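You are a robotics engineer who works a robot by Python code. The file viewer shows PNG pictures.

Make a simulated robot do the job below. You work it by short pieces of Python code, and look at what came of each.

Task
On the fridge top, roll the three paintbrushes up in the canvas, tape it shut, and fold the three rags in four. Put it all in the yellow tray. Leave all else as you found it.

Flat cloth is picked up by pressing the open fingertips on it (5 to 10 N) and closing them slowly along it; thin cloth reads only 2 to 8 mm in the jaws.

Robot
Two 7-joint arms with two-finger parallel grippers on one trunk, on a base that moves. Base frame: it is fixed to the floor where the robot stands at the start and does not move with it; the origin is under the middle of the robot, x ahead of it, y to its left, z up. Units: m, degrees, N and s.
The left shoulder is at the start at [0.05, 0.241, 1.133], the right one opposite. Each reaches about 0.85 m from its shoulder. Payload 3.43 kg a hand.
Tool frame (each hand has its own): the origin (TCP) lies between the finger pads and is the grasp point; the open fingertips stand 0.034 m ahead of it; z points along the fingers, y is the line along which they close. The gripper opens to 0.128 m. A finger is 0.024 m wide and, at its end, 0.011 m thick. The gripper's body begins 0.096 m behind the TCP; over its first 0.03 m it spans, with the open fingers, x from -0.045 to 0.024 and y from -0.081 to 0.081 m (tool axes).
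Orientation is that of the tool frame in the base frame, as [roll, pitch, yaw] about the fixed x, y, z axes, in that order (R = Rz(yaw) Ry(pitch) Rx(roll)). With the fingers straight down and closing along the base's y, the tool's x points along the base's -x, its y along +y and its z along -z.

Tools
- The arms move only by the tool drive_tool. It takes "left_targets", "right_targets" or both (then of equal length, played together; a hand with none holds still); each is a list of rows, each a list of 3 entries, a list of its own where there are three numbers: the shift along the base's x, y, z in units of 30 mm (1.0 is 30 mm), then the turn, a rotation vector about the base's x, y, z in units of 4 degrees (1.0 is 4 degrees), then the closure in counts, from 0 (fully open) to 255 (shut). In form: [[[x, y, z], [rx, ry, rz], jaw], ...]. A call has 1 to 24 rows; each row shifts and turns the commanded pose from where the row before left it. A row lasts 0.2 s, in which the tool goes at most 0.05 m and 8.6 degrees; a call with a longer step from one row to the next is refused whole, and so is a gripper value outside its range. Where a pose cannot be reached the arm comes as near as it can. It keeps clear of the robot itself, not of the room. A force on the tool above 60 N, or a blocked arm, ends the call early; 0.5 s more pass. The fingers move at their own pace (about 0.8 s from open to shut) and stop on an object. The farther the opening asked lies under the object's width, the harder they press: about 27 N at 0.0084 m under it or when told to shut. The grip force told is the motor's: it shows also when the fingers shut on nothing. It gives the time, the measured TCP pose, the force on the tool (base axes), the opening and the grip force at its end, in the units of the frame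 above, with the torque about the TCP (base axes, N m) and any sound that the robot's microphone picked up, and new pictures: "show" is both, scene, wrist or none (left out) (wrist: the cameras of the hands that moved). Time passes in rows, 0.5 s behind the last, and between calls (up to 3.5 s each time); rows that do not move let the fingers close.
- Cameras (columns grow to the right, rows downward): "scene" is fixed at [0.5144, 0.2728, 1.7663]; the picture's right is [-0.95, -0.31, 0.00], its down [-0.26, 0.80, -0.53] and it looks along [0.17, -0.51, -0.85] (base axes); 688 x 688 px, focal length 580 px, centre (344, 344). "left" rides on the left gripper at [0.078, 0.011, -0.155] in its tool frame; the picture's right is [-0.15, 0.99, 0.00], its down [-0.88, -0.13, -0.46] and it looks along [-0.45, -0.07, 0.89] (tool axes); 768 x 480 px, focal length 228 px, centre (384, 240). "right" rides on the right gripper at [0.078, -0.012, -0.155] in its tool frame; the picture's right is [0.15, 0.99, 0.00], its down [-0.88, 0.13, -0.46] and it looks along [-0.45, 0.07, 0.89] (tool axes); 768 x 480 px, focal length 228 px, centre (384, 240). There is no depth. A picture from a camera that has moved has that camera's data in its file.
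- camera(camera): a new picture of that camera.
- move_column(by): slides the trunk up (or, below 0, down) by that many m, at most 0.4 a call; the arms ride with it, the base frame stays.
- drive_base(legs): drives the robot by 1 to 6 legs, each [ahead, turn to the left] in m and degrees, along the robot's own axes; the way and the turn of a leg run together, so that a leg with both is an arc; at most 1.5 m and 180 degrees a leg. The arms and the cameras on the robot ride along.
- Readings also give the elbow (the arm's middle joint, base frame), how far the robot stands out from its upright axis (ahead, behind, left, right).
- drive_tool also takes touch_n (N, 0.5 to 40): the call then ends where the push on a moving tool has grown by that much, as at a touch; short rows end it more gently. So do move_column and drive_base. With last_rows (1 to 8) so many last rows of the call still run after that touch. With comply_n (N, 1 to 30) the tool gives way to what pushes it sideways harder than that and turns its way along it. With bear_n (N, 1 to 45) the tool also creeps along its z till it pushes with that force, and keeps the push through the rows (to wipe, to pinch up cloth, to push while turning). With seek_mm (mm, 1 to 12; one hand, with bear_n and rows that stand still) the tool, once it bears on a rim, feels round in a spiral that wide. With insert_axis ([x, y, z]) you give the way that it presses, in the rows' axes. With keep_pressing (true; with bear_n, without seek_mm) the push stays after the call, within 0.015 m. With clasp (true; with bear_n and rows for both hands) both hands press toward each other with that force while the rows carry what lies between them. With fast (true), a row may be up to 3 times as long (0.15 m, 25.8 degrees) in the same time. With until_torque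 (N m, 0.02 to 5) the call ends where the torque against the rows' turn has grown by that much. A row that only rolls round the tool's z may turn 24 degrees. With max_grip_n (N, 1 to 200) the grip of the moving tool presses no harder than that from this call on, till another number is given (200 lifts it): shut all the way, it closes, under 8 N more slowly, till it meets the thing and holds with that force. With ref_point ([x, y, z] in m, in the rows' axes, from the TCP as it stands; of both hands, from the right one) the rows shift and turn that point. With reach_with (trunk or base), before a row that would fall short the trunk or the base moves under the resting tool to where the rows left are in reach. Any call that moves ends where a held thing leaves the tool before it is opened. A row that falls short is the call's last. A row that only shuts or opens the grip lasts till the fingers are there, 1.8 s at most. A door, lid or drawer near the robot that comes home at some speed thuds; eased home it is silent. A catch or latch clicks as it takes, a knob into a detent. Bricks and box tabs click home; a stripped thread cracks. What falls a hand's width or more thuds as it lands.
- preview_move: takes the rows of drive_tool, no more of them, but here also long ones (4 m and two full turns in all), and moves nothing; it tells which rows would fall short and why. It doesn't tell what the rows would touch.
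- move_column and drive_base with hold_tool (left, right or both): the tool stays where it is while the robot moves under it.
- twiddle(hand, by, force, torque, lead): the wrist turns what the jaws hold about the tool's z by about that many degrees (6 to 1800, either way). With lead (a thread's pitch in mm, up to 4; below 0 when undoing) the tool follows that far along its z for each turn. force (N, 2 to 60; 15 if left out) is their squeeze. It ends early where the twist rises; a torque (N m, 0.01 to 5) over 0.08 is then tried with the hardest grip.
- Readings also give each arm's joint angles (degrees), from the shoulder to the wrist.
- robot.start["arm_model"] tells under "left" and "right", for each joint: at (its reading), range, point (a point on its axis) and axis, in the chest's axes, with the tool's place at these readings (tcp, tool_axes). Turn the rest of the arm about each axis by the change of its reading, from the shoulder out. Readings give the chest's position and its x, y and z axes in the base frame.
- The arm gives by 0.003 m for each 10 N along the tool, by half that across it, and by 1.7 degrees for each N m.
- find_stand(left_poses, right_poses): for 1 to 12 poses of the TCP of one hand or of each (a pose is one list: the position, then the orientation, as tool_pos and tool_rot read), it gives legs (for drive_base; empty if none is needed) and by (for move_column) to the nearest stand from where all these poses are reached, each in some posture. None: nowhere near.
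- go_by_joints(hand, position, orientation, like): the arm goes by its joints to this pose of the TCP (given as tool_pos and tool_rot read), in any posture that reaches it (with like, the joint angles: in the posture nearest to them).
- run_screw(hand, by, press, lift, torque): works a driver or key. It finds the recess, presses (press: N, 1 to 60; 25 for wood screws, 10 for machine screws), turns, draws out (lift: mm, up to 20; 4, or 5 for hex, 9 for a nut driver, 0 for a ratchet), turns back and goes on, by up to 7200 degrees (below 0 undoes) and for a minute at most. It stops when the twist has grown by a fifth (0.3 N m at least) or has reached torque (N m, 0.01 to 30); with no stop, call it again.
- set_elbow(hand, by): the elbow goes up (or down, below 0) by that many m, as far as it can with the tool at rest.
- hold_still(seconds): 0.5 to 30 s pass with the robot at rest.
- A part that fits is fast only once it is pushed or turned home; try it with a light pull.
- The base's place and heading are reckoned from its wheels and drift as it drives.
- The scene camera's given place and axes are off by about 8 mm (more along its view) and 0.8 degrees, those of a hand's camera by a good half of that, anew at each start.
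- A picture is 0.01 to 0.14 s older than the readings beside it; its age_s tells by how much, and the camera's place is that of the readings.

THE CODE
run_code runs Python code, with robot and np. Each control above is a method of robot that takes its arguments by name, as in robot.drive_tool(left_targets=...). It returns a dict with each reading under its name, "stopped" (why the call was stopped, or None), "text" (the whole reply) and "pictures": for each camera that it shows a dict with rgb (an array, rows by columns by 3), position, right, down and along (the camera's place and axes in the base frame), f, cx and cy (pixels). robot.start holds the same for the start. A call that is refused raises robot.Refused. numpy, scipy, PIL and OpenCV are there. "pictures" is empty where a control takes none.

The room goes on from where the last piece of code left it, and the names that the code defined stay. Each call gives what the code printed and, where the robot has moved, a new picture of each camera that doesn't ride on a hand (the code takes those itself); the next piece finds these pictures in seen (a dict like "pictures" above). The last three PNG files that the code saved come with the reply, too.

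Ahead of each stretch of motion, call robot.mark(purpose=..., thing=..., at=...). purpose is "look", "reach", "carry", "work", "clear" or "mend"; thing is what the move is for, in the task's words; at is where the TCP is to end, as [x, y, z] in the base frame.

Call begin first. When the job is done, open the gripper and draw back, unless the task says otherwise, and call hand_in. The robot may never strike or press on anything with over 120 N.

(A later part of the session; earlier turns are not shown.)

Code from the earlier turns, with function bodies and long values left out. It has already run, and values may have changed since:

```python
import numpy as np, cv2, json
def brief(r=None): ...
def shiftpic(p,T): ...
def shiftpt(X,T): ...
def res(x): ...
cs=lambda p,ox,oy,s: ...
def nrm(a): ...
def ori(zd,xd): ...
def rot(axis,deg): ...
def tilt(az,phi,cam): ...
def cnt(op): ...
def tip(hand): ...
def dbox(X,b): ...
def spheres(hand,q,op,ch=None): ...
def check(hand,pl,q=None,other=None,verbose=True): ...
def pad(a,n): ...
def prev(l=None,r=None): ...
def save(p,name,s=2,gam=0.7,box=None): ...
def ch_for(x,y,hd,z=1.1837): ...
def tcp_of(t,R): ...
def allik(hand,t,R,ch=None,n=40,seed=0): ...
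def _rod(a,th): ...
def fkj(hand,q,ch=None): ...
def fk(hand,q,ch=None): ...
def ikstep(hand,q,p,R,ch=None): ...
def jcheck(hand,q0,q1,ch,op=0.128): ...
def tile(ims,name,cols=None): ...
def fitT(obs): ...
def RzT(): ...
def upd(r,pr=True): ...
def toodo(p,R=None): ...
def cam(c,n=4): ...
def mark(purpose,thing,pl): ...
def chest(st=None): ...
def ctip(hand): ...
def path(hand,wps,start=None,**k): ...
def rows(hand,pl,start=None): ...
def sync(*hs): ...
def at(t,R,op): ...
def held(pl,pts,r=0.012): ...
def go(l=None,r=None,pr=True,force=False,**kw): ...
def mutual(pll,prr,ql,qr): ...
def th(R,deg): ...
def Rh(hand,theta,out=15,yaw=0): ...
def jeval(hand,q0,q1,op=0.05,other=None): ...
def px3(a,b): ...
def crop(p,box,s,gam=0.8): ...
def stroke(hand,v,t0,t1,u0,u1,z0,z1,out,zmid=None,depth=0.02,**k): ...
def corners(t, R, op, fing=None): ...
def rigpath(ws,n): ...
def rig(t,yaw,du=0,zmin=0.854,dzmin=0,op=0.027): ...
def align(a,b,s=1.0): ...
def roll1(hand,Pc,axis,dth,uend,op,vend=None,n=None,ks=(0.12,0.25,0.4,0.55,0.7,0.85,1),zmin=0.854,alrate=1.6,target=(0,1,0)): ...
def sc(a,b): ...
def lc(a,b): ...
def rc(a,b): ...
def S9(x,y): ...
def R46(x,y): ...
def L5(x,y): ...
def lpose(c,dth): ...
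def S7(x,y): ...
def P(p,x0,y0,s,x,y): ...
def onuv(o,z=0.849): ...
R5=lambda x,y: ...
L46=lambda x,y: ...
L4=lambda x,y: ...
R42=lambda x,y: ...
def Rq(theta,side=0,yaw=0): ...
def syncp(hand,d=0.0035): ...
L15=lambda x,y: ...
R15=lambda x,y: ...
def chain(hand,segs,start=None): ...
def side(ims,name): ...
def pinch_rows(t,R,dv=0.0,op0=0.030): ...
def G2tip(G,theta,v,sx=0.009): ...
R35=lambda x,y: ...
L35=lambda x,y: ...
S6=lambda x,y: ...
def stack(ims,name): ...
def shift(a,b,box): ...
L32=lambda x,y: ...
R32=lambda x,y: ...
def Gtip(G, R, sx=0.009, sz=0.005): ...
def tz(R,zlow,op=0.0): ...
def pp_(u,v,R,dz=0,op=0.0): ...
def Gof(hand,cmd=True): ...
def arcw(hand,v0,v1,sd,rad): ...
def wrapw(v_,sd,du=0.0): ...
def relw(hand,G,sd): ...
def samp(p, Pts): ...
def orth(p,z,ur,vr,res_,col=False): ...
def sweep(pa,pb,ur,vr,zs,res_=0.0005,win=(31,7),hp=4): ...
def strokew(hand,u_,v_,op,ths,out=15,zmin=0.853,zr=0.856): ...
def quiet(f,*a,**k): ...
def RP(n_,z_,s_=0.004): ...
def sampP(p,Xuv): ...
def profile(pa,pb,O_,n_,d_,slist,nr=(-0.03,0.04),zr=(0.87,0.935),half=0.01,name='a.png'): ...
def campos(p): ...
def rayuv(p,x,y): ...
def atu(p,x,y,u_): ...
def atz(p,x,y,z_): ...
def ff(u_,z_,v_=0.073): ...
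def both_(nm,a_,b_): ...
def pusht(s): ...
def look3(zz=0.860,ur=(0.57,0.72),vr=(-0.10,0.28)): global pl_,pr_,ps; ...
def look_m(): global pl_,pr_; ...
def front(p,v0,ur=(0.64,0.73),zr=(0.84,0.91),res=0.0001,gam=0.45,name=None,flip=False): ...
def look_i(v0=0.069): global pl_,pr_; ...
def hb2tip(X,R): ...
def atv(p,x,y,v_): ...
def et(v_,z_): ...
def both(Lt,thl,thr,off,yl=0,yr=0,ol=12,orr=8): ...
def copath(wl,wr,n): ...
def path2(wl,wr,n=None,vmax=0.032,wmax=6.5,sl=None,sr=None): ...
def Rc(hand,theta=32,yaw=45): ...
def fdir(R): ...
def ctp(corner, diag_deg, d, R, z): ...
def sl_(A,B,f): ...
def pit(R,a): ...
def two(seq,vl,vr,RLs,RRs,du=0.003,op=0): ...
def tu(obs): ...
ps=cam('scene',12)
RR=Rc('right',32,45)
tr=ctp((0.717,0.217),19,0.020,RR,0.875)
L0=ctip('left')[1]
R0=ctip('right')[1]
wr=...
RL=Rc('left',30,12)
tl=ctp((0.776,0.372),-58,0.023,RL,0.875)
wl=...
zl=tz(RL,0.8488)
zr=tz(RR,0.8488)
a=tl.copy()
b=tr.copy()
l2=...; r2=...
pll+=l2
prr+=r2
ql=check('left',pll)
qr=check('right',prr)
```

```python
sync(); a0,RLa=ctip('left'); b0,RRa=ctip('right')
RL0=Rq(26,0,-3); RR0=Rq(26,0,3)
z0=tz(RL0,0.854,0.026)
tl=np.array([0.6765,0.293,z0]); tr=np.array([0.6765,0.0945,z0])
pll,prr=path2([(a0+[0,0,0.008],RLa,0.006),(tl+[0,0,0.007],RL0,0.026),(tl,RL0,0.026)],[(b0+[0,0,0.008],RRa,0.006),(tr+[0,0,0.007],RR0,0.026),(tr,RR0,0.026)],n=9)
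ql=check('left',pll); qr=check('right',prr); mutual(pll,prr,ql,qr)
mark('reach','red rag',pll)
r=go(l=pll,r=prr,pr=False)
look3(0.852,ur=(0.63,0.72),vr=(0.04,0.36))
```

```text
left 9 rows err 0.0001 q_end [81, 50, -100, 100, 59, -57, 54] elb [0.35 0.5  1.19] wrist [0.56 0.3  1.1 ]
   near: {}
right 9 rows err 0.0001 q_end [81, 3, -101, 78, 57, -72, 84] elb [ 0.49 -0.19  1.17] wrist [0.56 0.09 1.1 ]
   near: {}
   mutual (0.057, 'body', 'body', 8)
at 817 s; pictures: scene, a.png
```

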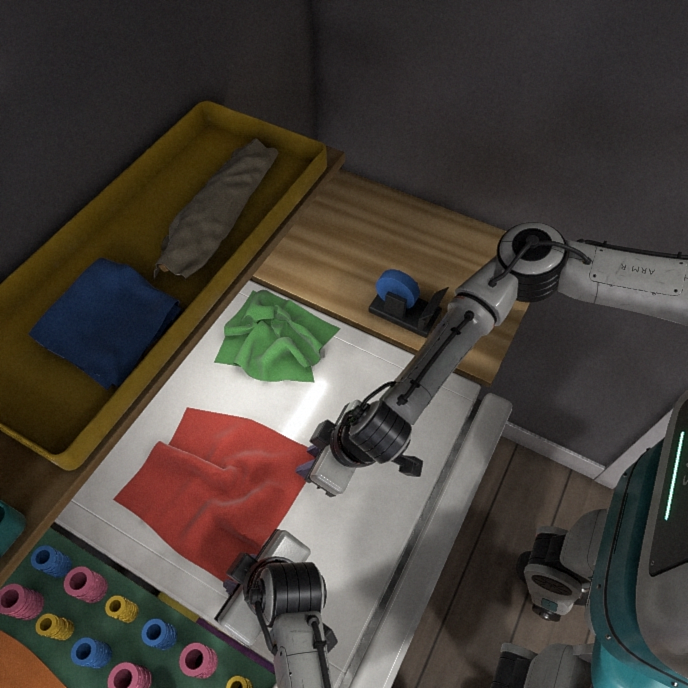

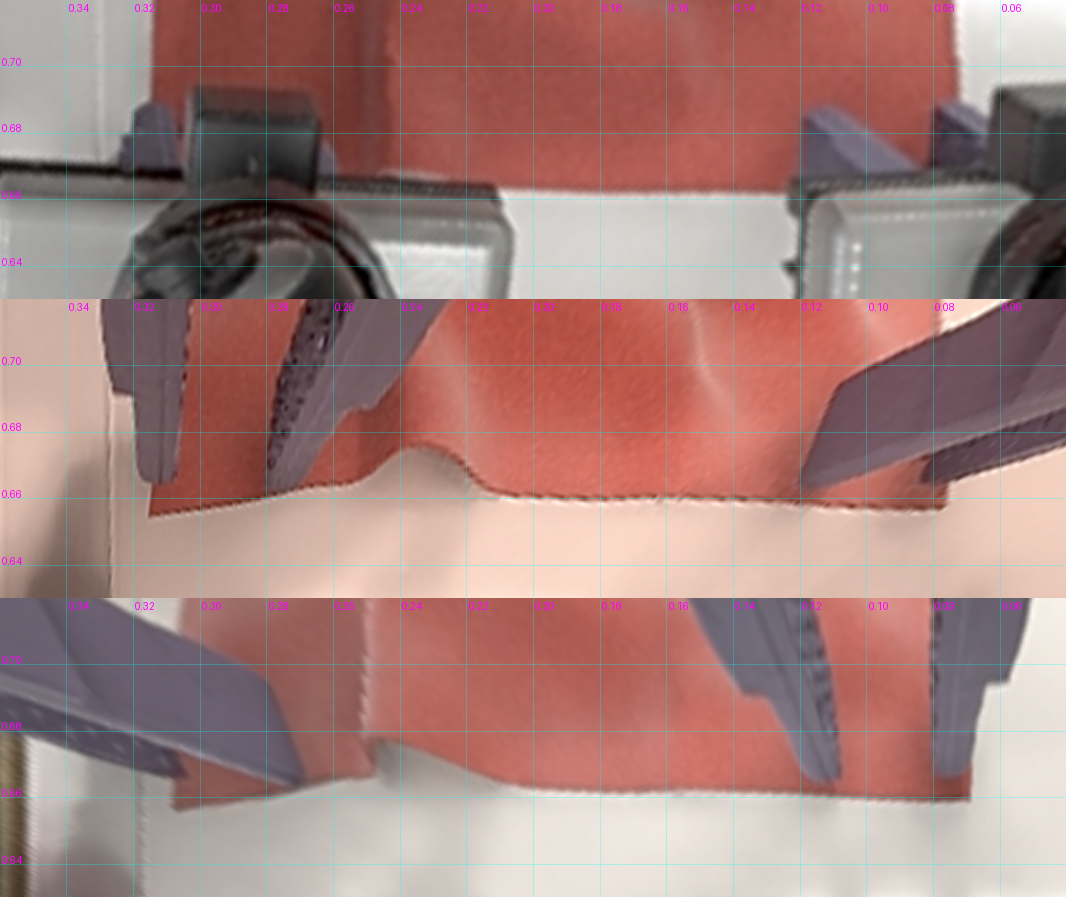

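```python
tl2=tl+[0.003,-0.001,0]
pll=pinch_rows(tl2,RL0,-0.006,0.026); prr=pinch_rows(tr+[0.001,0,0],RR0,0.007,0.026)
mark('reach','red rag',pll)
r=go(l=pll,r=prr,bear_n=6.5)
syncp('left',0.003); syncp('right',0.003)
pl_=cam('left',3); pr_=cam('right',3)
side([crop(pl_,(230,130,460,330),4,0.7),crop(pr_,(300,130,530,330),4,0.7)],'a.png')
```

```text
left tip [0.6795 0.2868 0.8556] z [ 0.44 -0.02 -0.9 ] x [-0.9   0.04 -0.44] open 0.0018 g 27.0 F [-1.1  1.9  4.5] elb [0.36 0.5  1.18] q [80, 49, -99, 98, 59, -58, 54]
right tip [0.6794 0.1018 0.8567] z [ 0.44  0.02 -0.9 ] x [-0.9  -0.05 -0.44] open 0.0022 g 27.0 F [-1.9 -1.6  7.2] elb [ 0.49 -0.19  1.17] q [81, 1, -101, 75, 57, -72, 83]
t 819.8 chest [ 0.1184 -0.0016  1.2232]
  > left joints allow a turn about the tool's z of: [240.0, -130.0]
  > right joints allow a turn about the tool's z of: [130.0, -260.0]
  > stops so far: 1
at 820 s; pictures: scene, a.png
```

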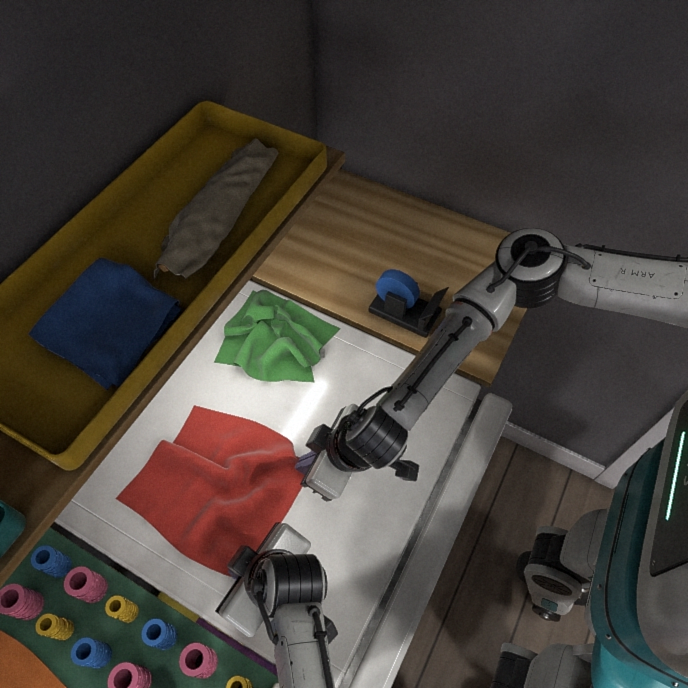

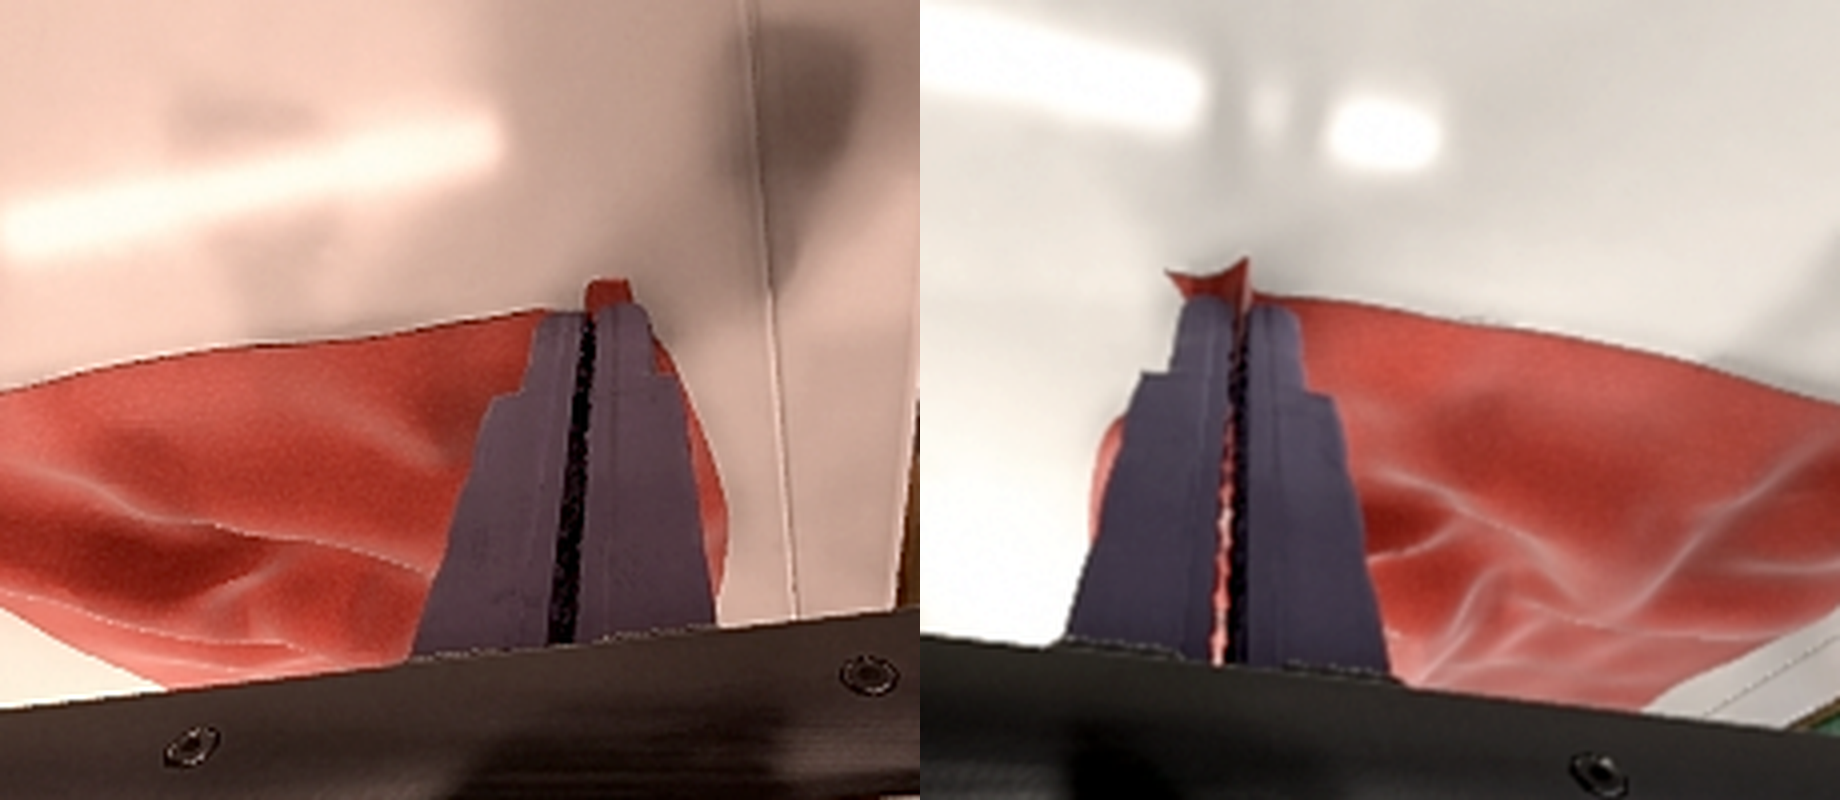

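```python
RLh=pit(RL0,12); RRh=pit(RR0,12)
def sym(seq,half,RLs,RRs,op=0):
    wl=[(np.array([u_,v_+half,z_]),a_,op) for (u_,v_,z_),a_ in zip(seq,RLs)]; wr=[(np.array([u_,v_-half,z_]),b_,op) for (u_,v_,z_),b_ in zip(seq,RRs)]
    return wl,wr
seq=[(0.655,0.188,0.89),(0.605,0.155,0.99),(0.56,0.115,1.108)]
wl,wr=sym(seq,0.094,[RL0,pit(RL0,6),RLh],[RR0,pit(RR0,6),RRh])
pll,prr=path2(wl,wr,vmax=0.024)
ql=check('left',pll); qr=check('right',prr); mutual(pll,prr,ql,qr)
mark('work','red rag',pll)
r=go(l=pll,r=prr)
ps=cam('scene',3); pl_=cam('left',4); pr_=cam('right',4)
stack([crop(pl_,(130,100,470,290),4,0.7),crop(pr_,(300,100,640,290),4,0.7)],'a.png')
```

```text
left 15 rows err 0.0001 q_end [110, 44, -85, 112, 98, -94, 62] elb [0.36 0.48 1.3 ] wrist [0.49 0.22 1.37]
   near: {}
right 15 rows err 0.0001 q_end [107, 18, -82, 101, 94, -98, 84] elb [ 0.47 -0.28  1.31] wrist [0.49 0.01 1.37]
   near: {}
   mutual (0.044, 'body', 'body', 0)
left tip [0.5583 0.2086 1.1071] z [ 0.24 -0.03 -0.97] x [-0.97  0.05 -0.24] open 0.0018 g 27.4 F [-0.8  0.3 -0.6] elb [0.37 0.48 1.3 ] q [107, 44, -83, 112, 97, -96, 63]
right tip [0.5583 0.0213 1.108 ] z [ 0.24  0.02 -0.97] x [-0.97 -0.04 -0.24] open 0.0022 g 26.5 F [-1.  -0.9  1.3] elb [ 0.48 -0.28  1.3 ] q [103, 18, -78, 102, 92, -102, 85]
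t 823.2 chest [ 0.1193 -0.0015  1.2236]
  > left joints allow a turn about the tool's z of: [230.0, -110.0]
  > right joints allow a turn about the tool's z of: [90.0, -250.0]
  > stops so far: 1
at 823 s; pictures: scene, a.png
```

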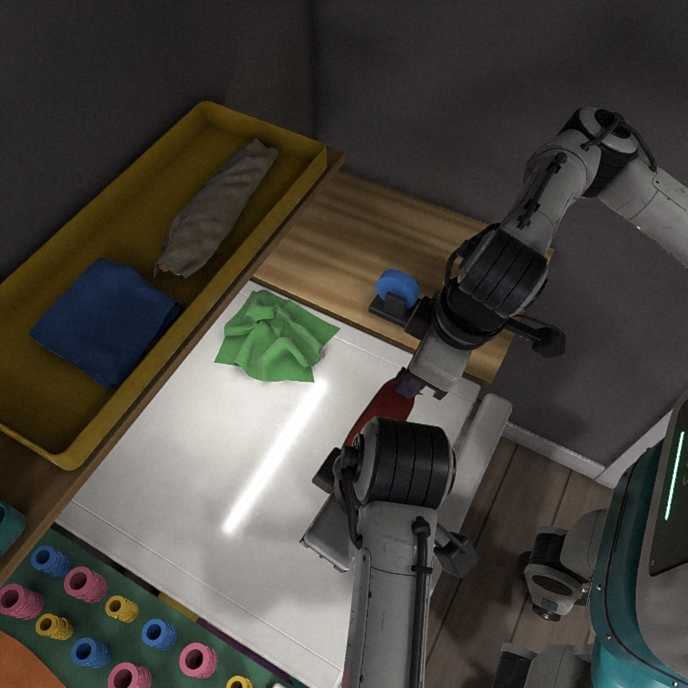

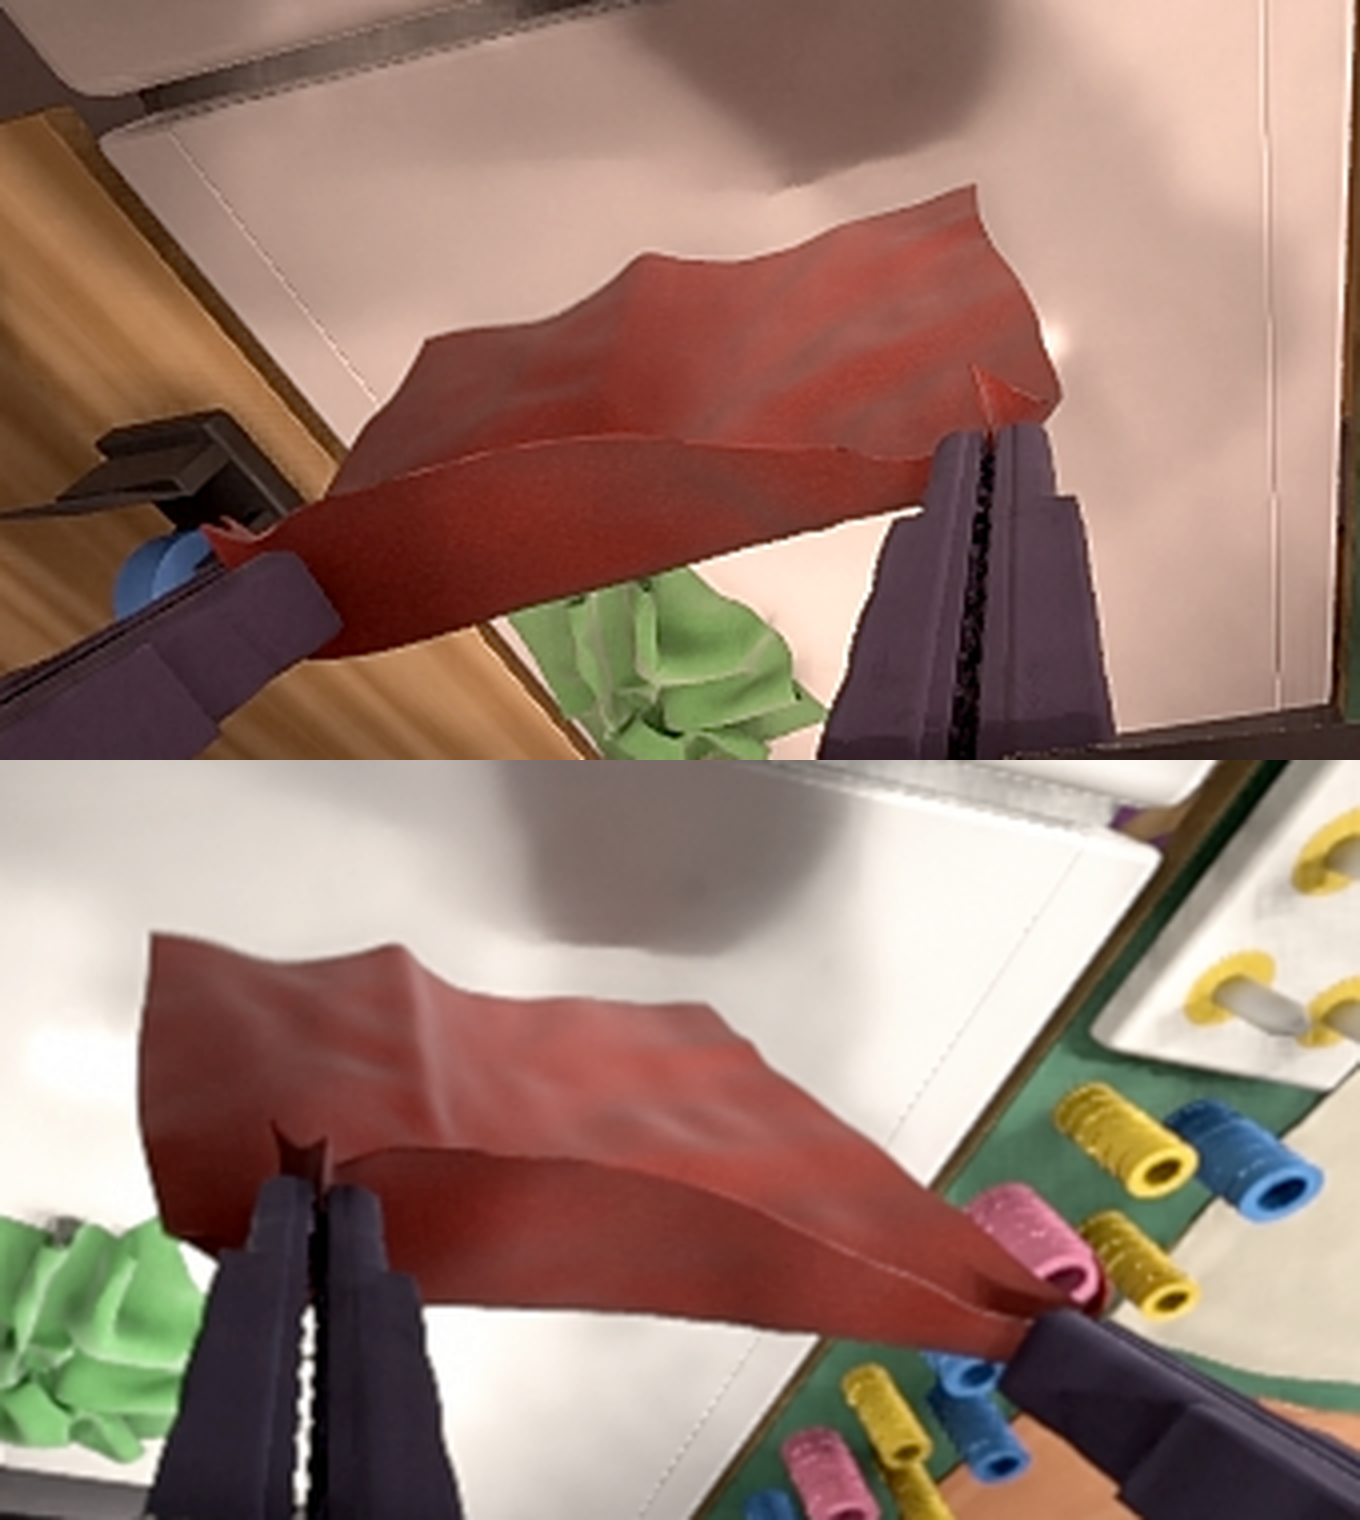

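```python
seq=[(0.572,0.115,1.082),(0.625,0.115,1.035),(0.700,0.115,0.972)]
wl,wr=sym(seq,0.096,[RLh]*3,[RRh]*3)
pll,prr=path2(wl,wr,vmax=0.016)
ql=check('left',pll); qr=check('right',prr); mutual(pll,prr,ql,qr)
mark('work','red rag',pll)
r=go(l=pll,r=prr)
look3(0.852,ur=(0.56,0.74),vr=(-0.06,0.28))
```

```text
left 15 rows err 0.0002 q_end [91, 32, -89, 83, 81, -81, 46] elb [0.42 0.43 1.23] wrist [0.63 0.22 1.23]
   near: {}
right 15 rows err 0.0002 q_end [88, 13, -85, 75, 75, -87, 62] elb [ 0.49 -0.25  1.21] wrist [0.63 0.01 1.23]
   near: {}
   mutual (0.047, 'body', 'body', 0)
left tip [0.6988 0.2111 0.9711] z [ 0.24 -0.03 -0.97] x [-0.97  0.05 -0.24] open 0.0018 g 27.2 F [-1.9 -0.7  0.4] elb [0.42 0.43 1.23] q [92, 32, -91, 83, 82, -80, 46]
right tip [0.6982 0.019  0.9716] z [ 0.24  0.02 -0.97] x [-0.97 -0.05 -0.24] open 0.0022 g 27.3 F [-1.2 -1.   2. ] elb [ 0.49 -0.25  1.22] q [90, 13, -88, 75, 77, -85, 63]
t 826.8 chest [ 0.1193 -0.0014  1.2247]
  > left joints allow a turn about the tool's z of: [210.0, -130.0]
  > right joints allow a turn about the tool's z of: [110.0, -230.0]
  > stops so far: 1
at 827 s; pictures: scene, a.png
```

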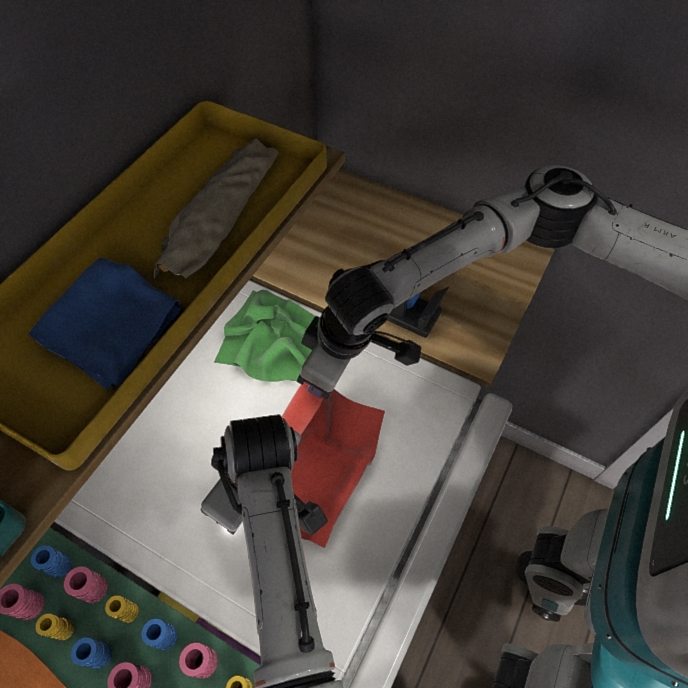

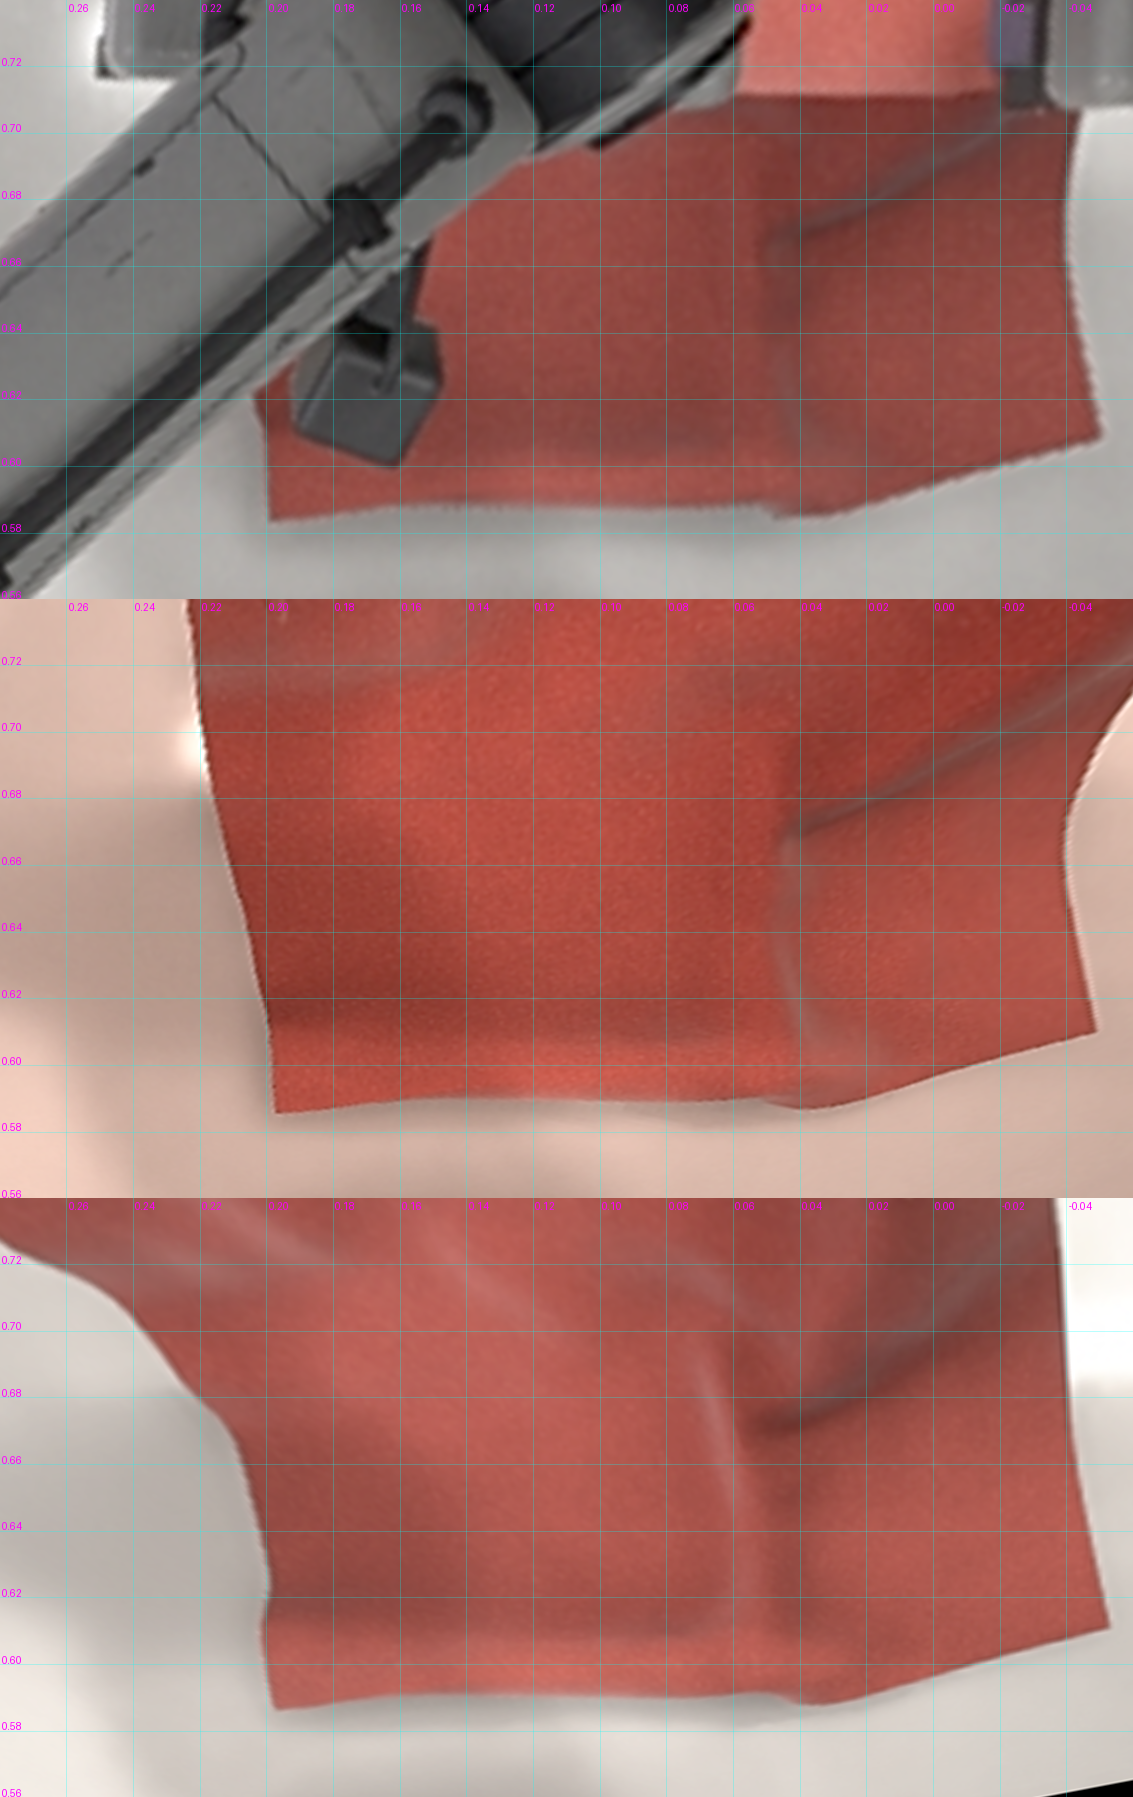

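```python
stack([crop(pl_,(120,30,470,260),4,0.7),crop(pr_,(290,30,640,260),4,0.7)],'a.png')
```

```text
at 827 s; pictures: a.png
```

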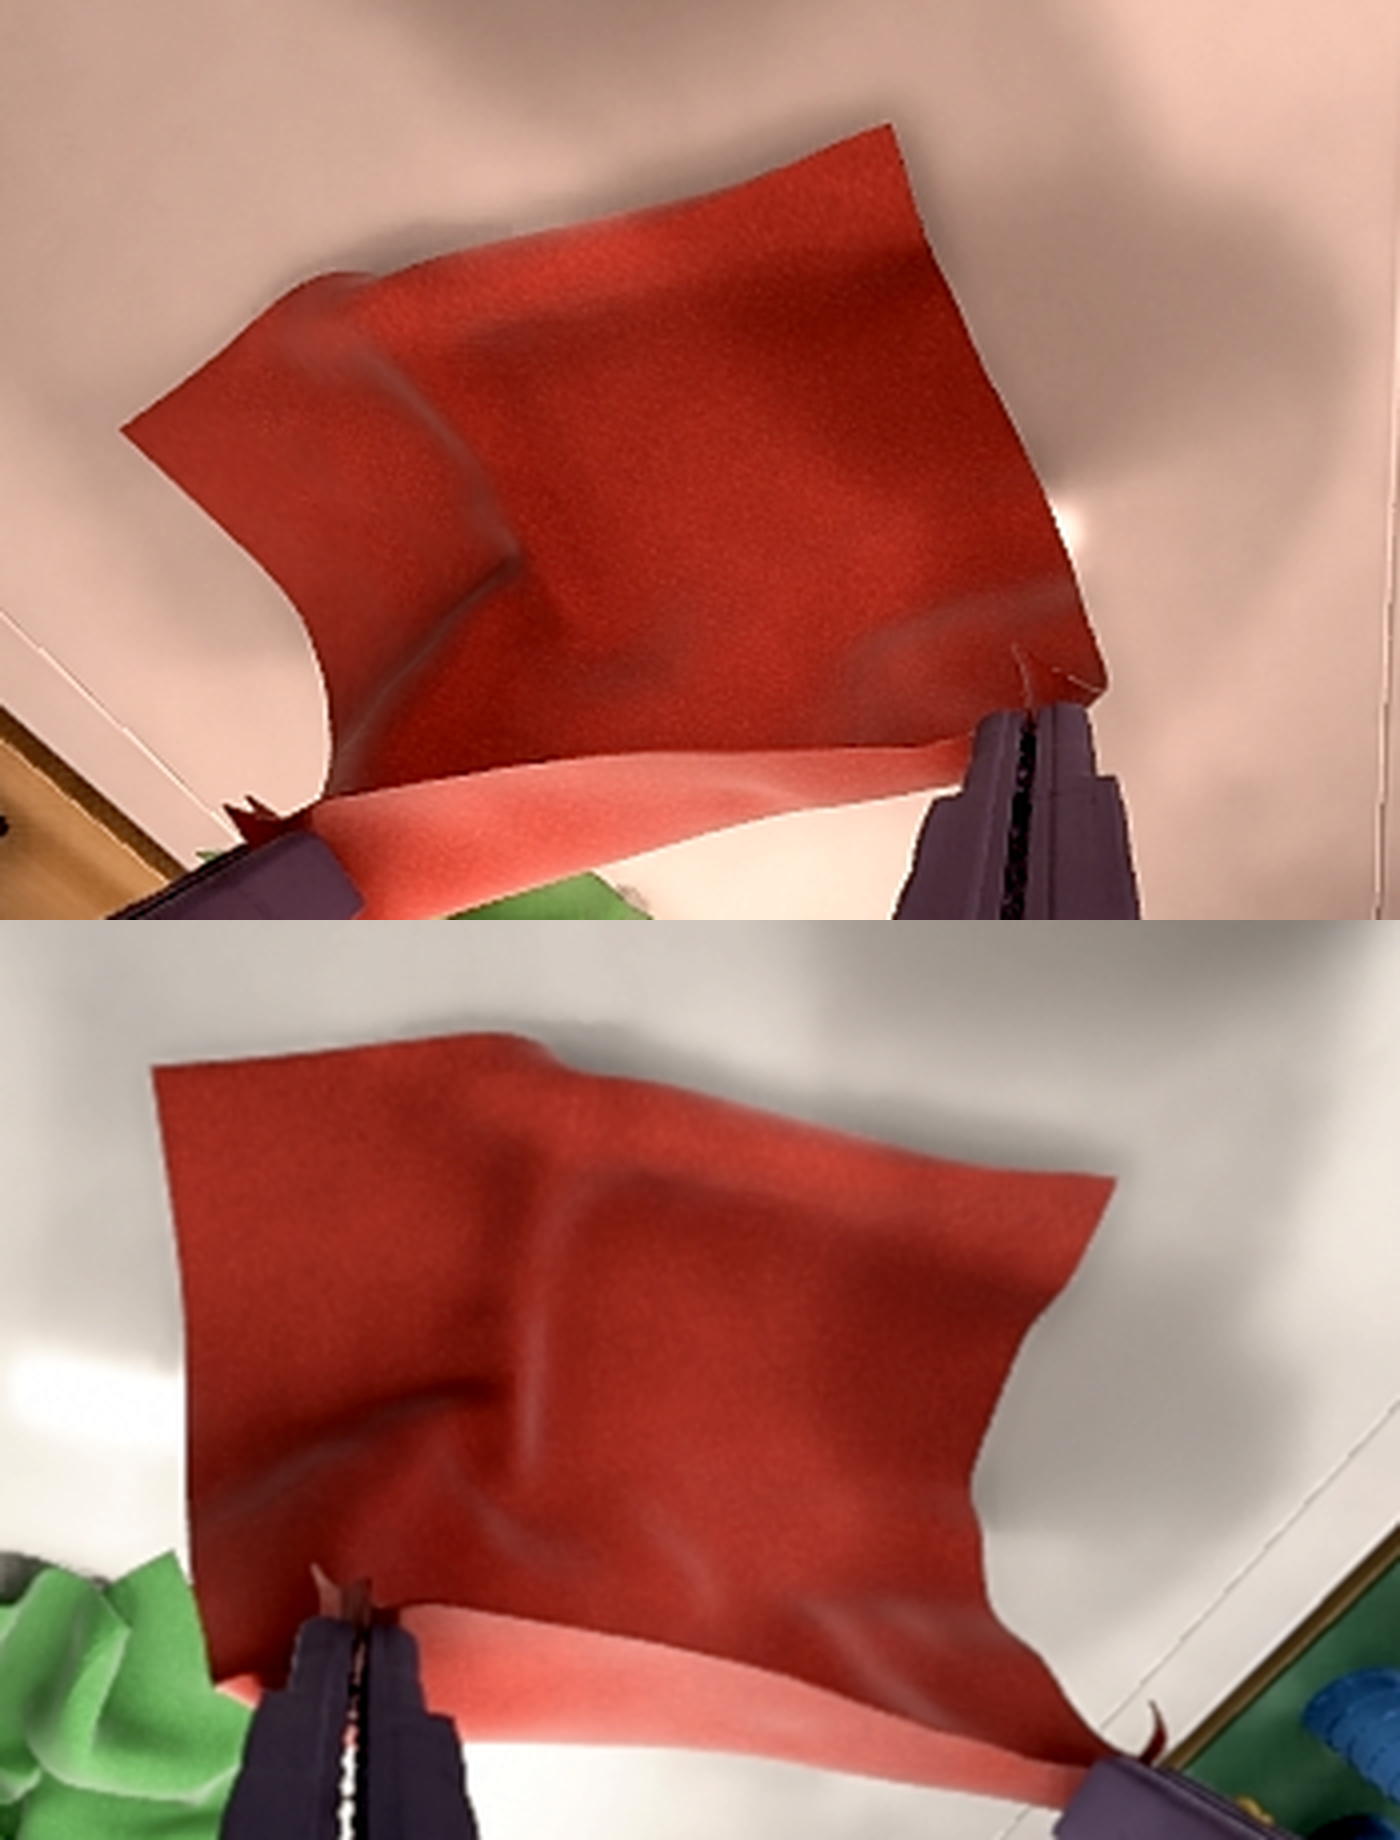

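```python
wl=[(np.array([0.737,0.186,0.974]),RLh,0)]; wr=[(np.array([0.718,-0.005,0.970]),RRh,0)]
pll,prr=path2(wl,wr,n=6)
ql=check('left',pll); qr=check('right',prr); mutual(pll,prr,ql,qr)
mark('work','red rag',pll)
r=go(l=pll,r=prr)
look3(0.852,ur=(0.56,0.76),vr=(-0.08,0.26))
```

```text
left 6 rows err 0.0001 q_end [92, 23, -91, 70, 83, -80, 41] elb [0.44 0.38 1.23] wrist [0.67 0.19 1.24]
   near: {}
right 6 rows err 0.0001 q_end [89, 15, -87, 73, 77, -84, 58] elb [ 0.49 -0.26  1.22] wrist [ 0.65 -0.01  1.23]
   near: {}
   mutual (0.05, 'body', 'body', 0)
left tip [0.7352 0.1855 0.9741] z [ 0.24 -0.03 -0.97] x [-0.97  0.05 -0.24] open 0.0018 g 26.5 F [-1.7  0.5 -0.5] elb [0.44 0.38 1.23] q [91, 23, -90, 70, 82, -80, 41]
right tip [ 0.717  -0.0052  0.9702] z [ 0.24  0.02 -0.97] x [-0.97 -0.04 -0.24] open 0.0022 g 26.9 F [-2.4 -0.8  2.1] elb [ 0.49 -0.26  1.22] q [89, 15, -87, 73, 77, -84, 58]
t 828.5 chest [ 0.1193 -0.0015  1.2247]
  > left joints allow a turn about the tool's z of: [210.0, -130.0]
  > right joints allow a turn about the tool's z of: [150.0, -230.0]
  > stops so far: 1
at 829 s; pictures: scene, a.png
```

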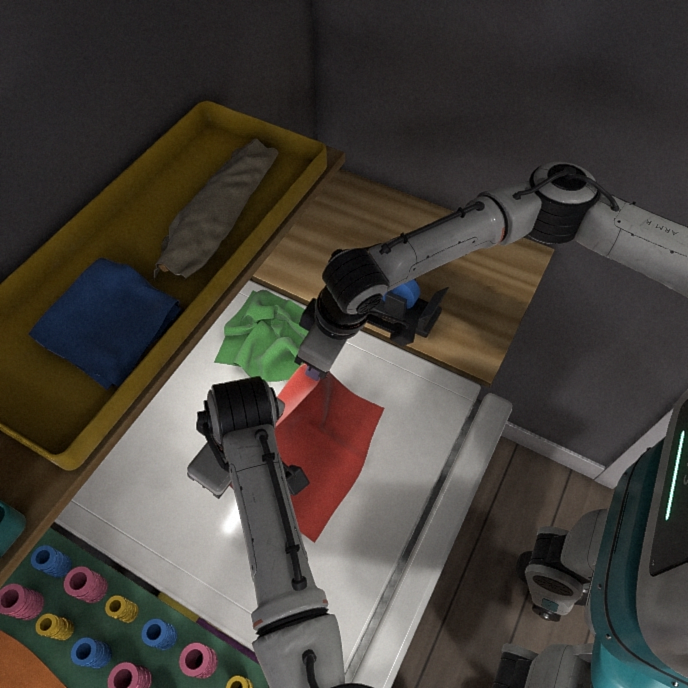

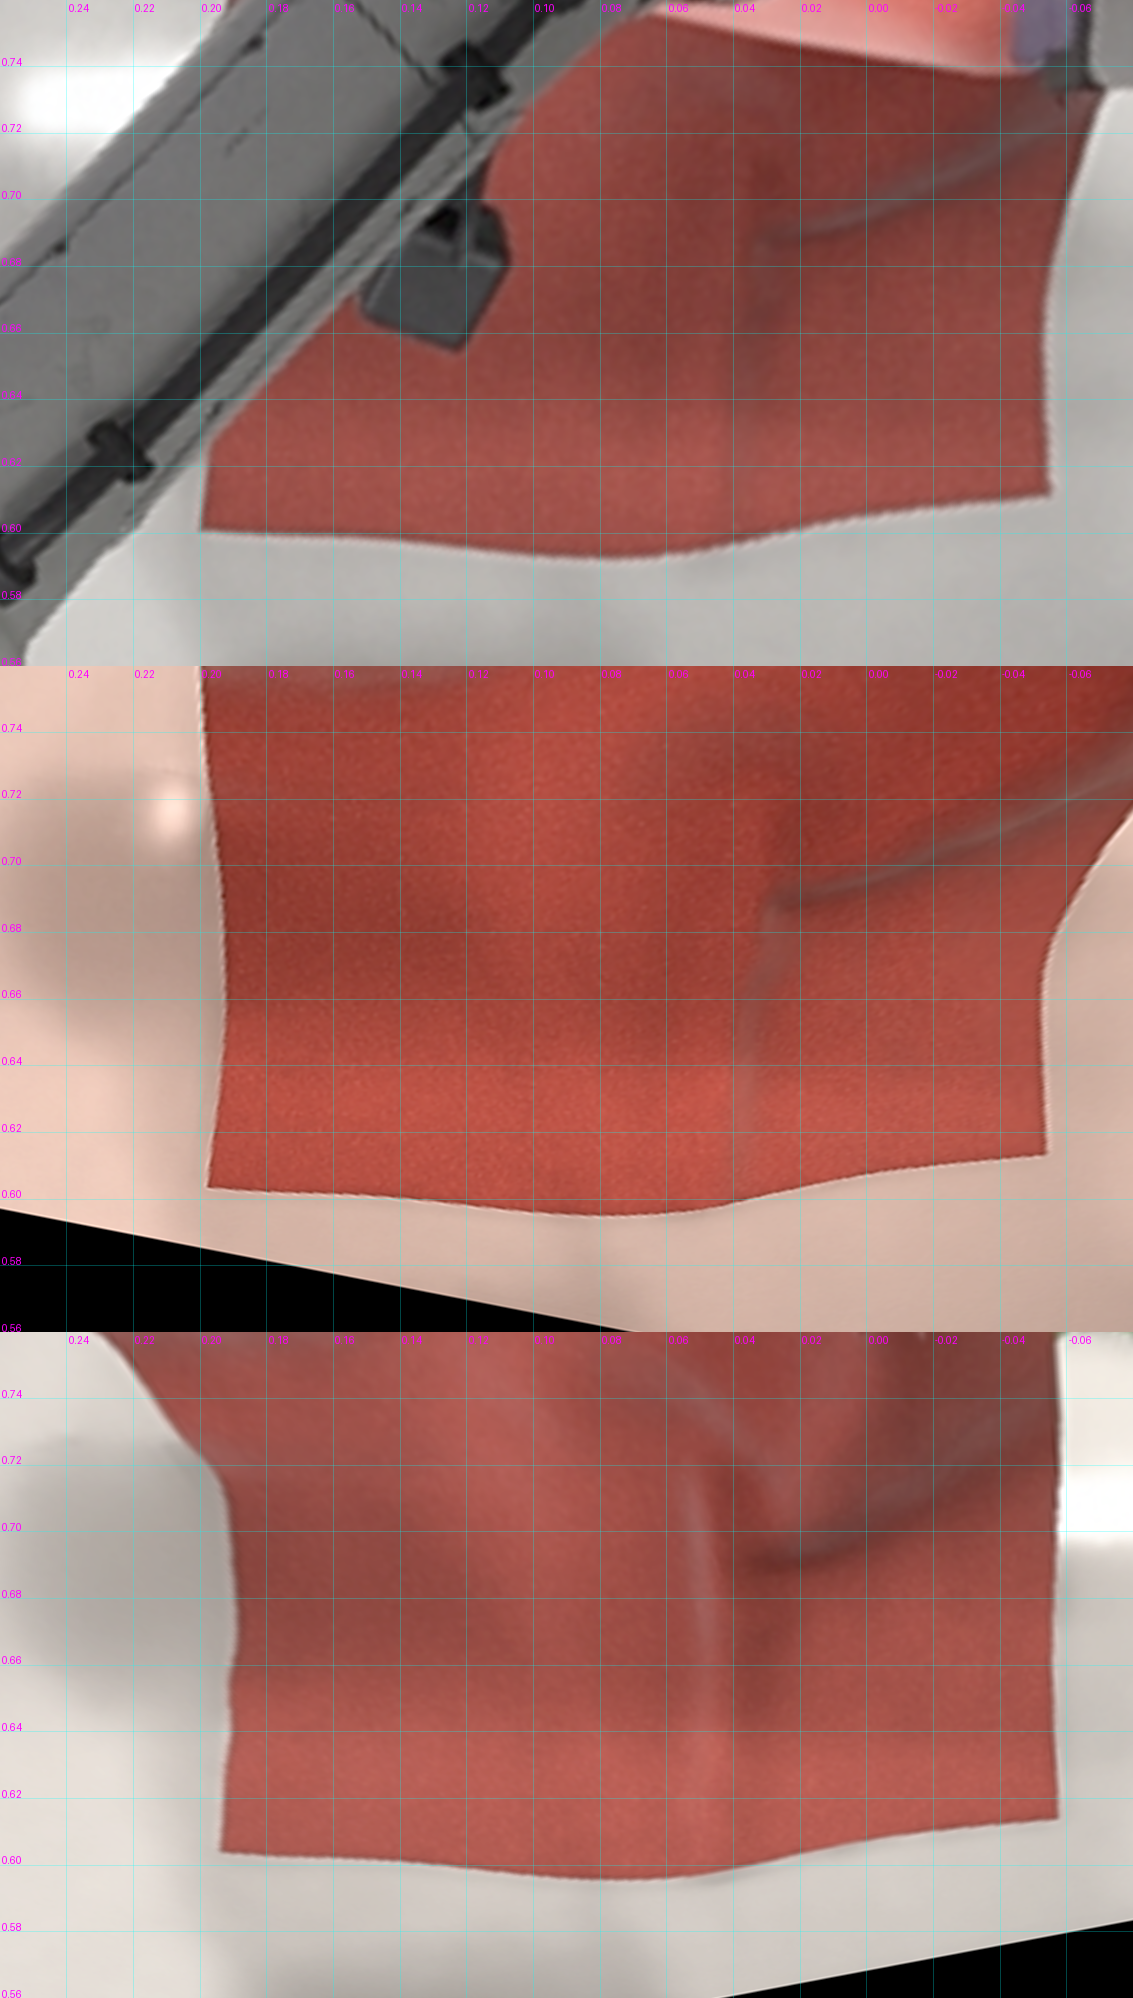

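```python
wl=[(np.array([0.695,0.177,0.947]),pit(RL0,9),0),(np.array([0.643,0.169,0.902]),pit(RL0,4),0),(np.array([0.611,0.166,0.867]),RL0,0)]
wr=[(np.array([0.688,-0.014,0.945]),pit(RR0,9),0),(np.array([0.647,-0.021,0.902]),pit(RR0,4),0),(np.array([0.622,-0.025,0.867]),RR0,0)]
pll,prr=path2(wl,wr,vmax=0.018)
ql=check('left',pll); qr=check('right',prr); mutual(pll,prr,ql,qr)
mark('work','red rag',pll)
r=go(l=pll,r=prr)
look3(0.856,ur=(0.57,0.75),vr=(-0.08,0.24))
```

```text
left 12 rows err 0.0002 q_end [80, 37, -100, 113, 50, -72, 79] elb [0.4  0.45 1.17] wrist [0.49 0.17 1.11]
   near: {}
right 12 rows err 0.0001 q_end [78, 27, -98, 108, 49, -79, 88] elb [ 0.47 -0.32  1.16] wrist [ 0.5  -0.03  1.11]
   near: {}
   mutual (0.049, 'body', 'body', 8)
left tip [0.6088 0.1652 0.8666] z [ 0.43 -0.03 -0.9 ] x [-0.9   0.05 -0.43] open 0.0018 g 26.8 F [-0.   1.3  0.4] elb [0.4  0.45 1.18] q [80, 37, -101, 113, 50, -71, 79]
right tip [ 0.6207 -0.0248  0.8664] z [ 0.43  0.02 -0.9 ] x [-0.9  -0.04 -0.43] open 0.0022 g 26.8 F [-0.8 -1.2  2.8] elb [ 0.47 -0.32  1.17] q [79, 27, -99, 108, 50, -78, 89]
t 831.5 chest [ 0.1192 -0.0016  1.2266]
  > left joints allow a turn about the tool's z of: [280.0, -160.0]
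  > right joints allow a turn about the tool's z of: [140.0, -290.0]
  > stops so far: 1
at 831 s; pictures: scene, a.png
```

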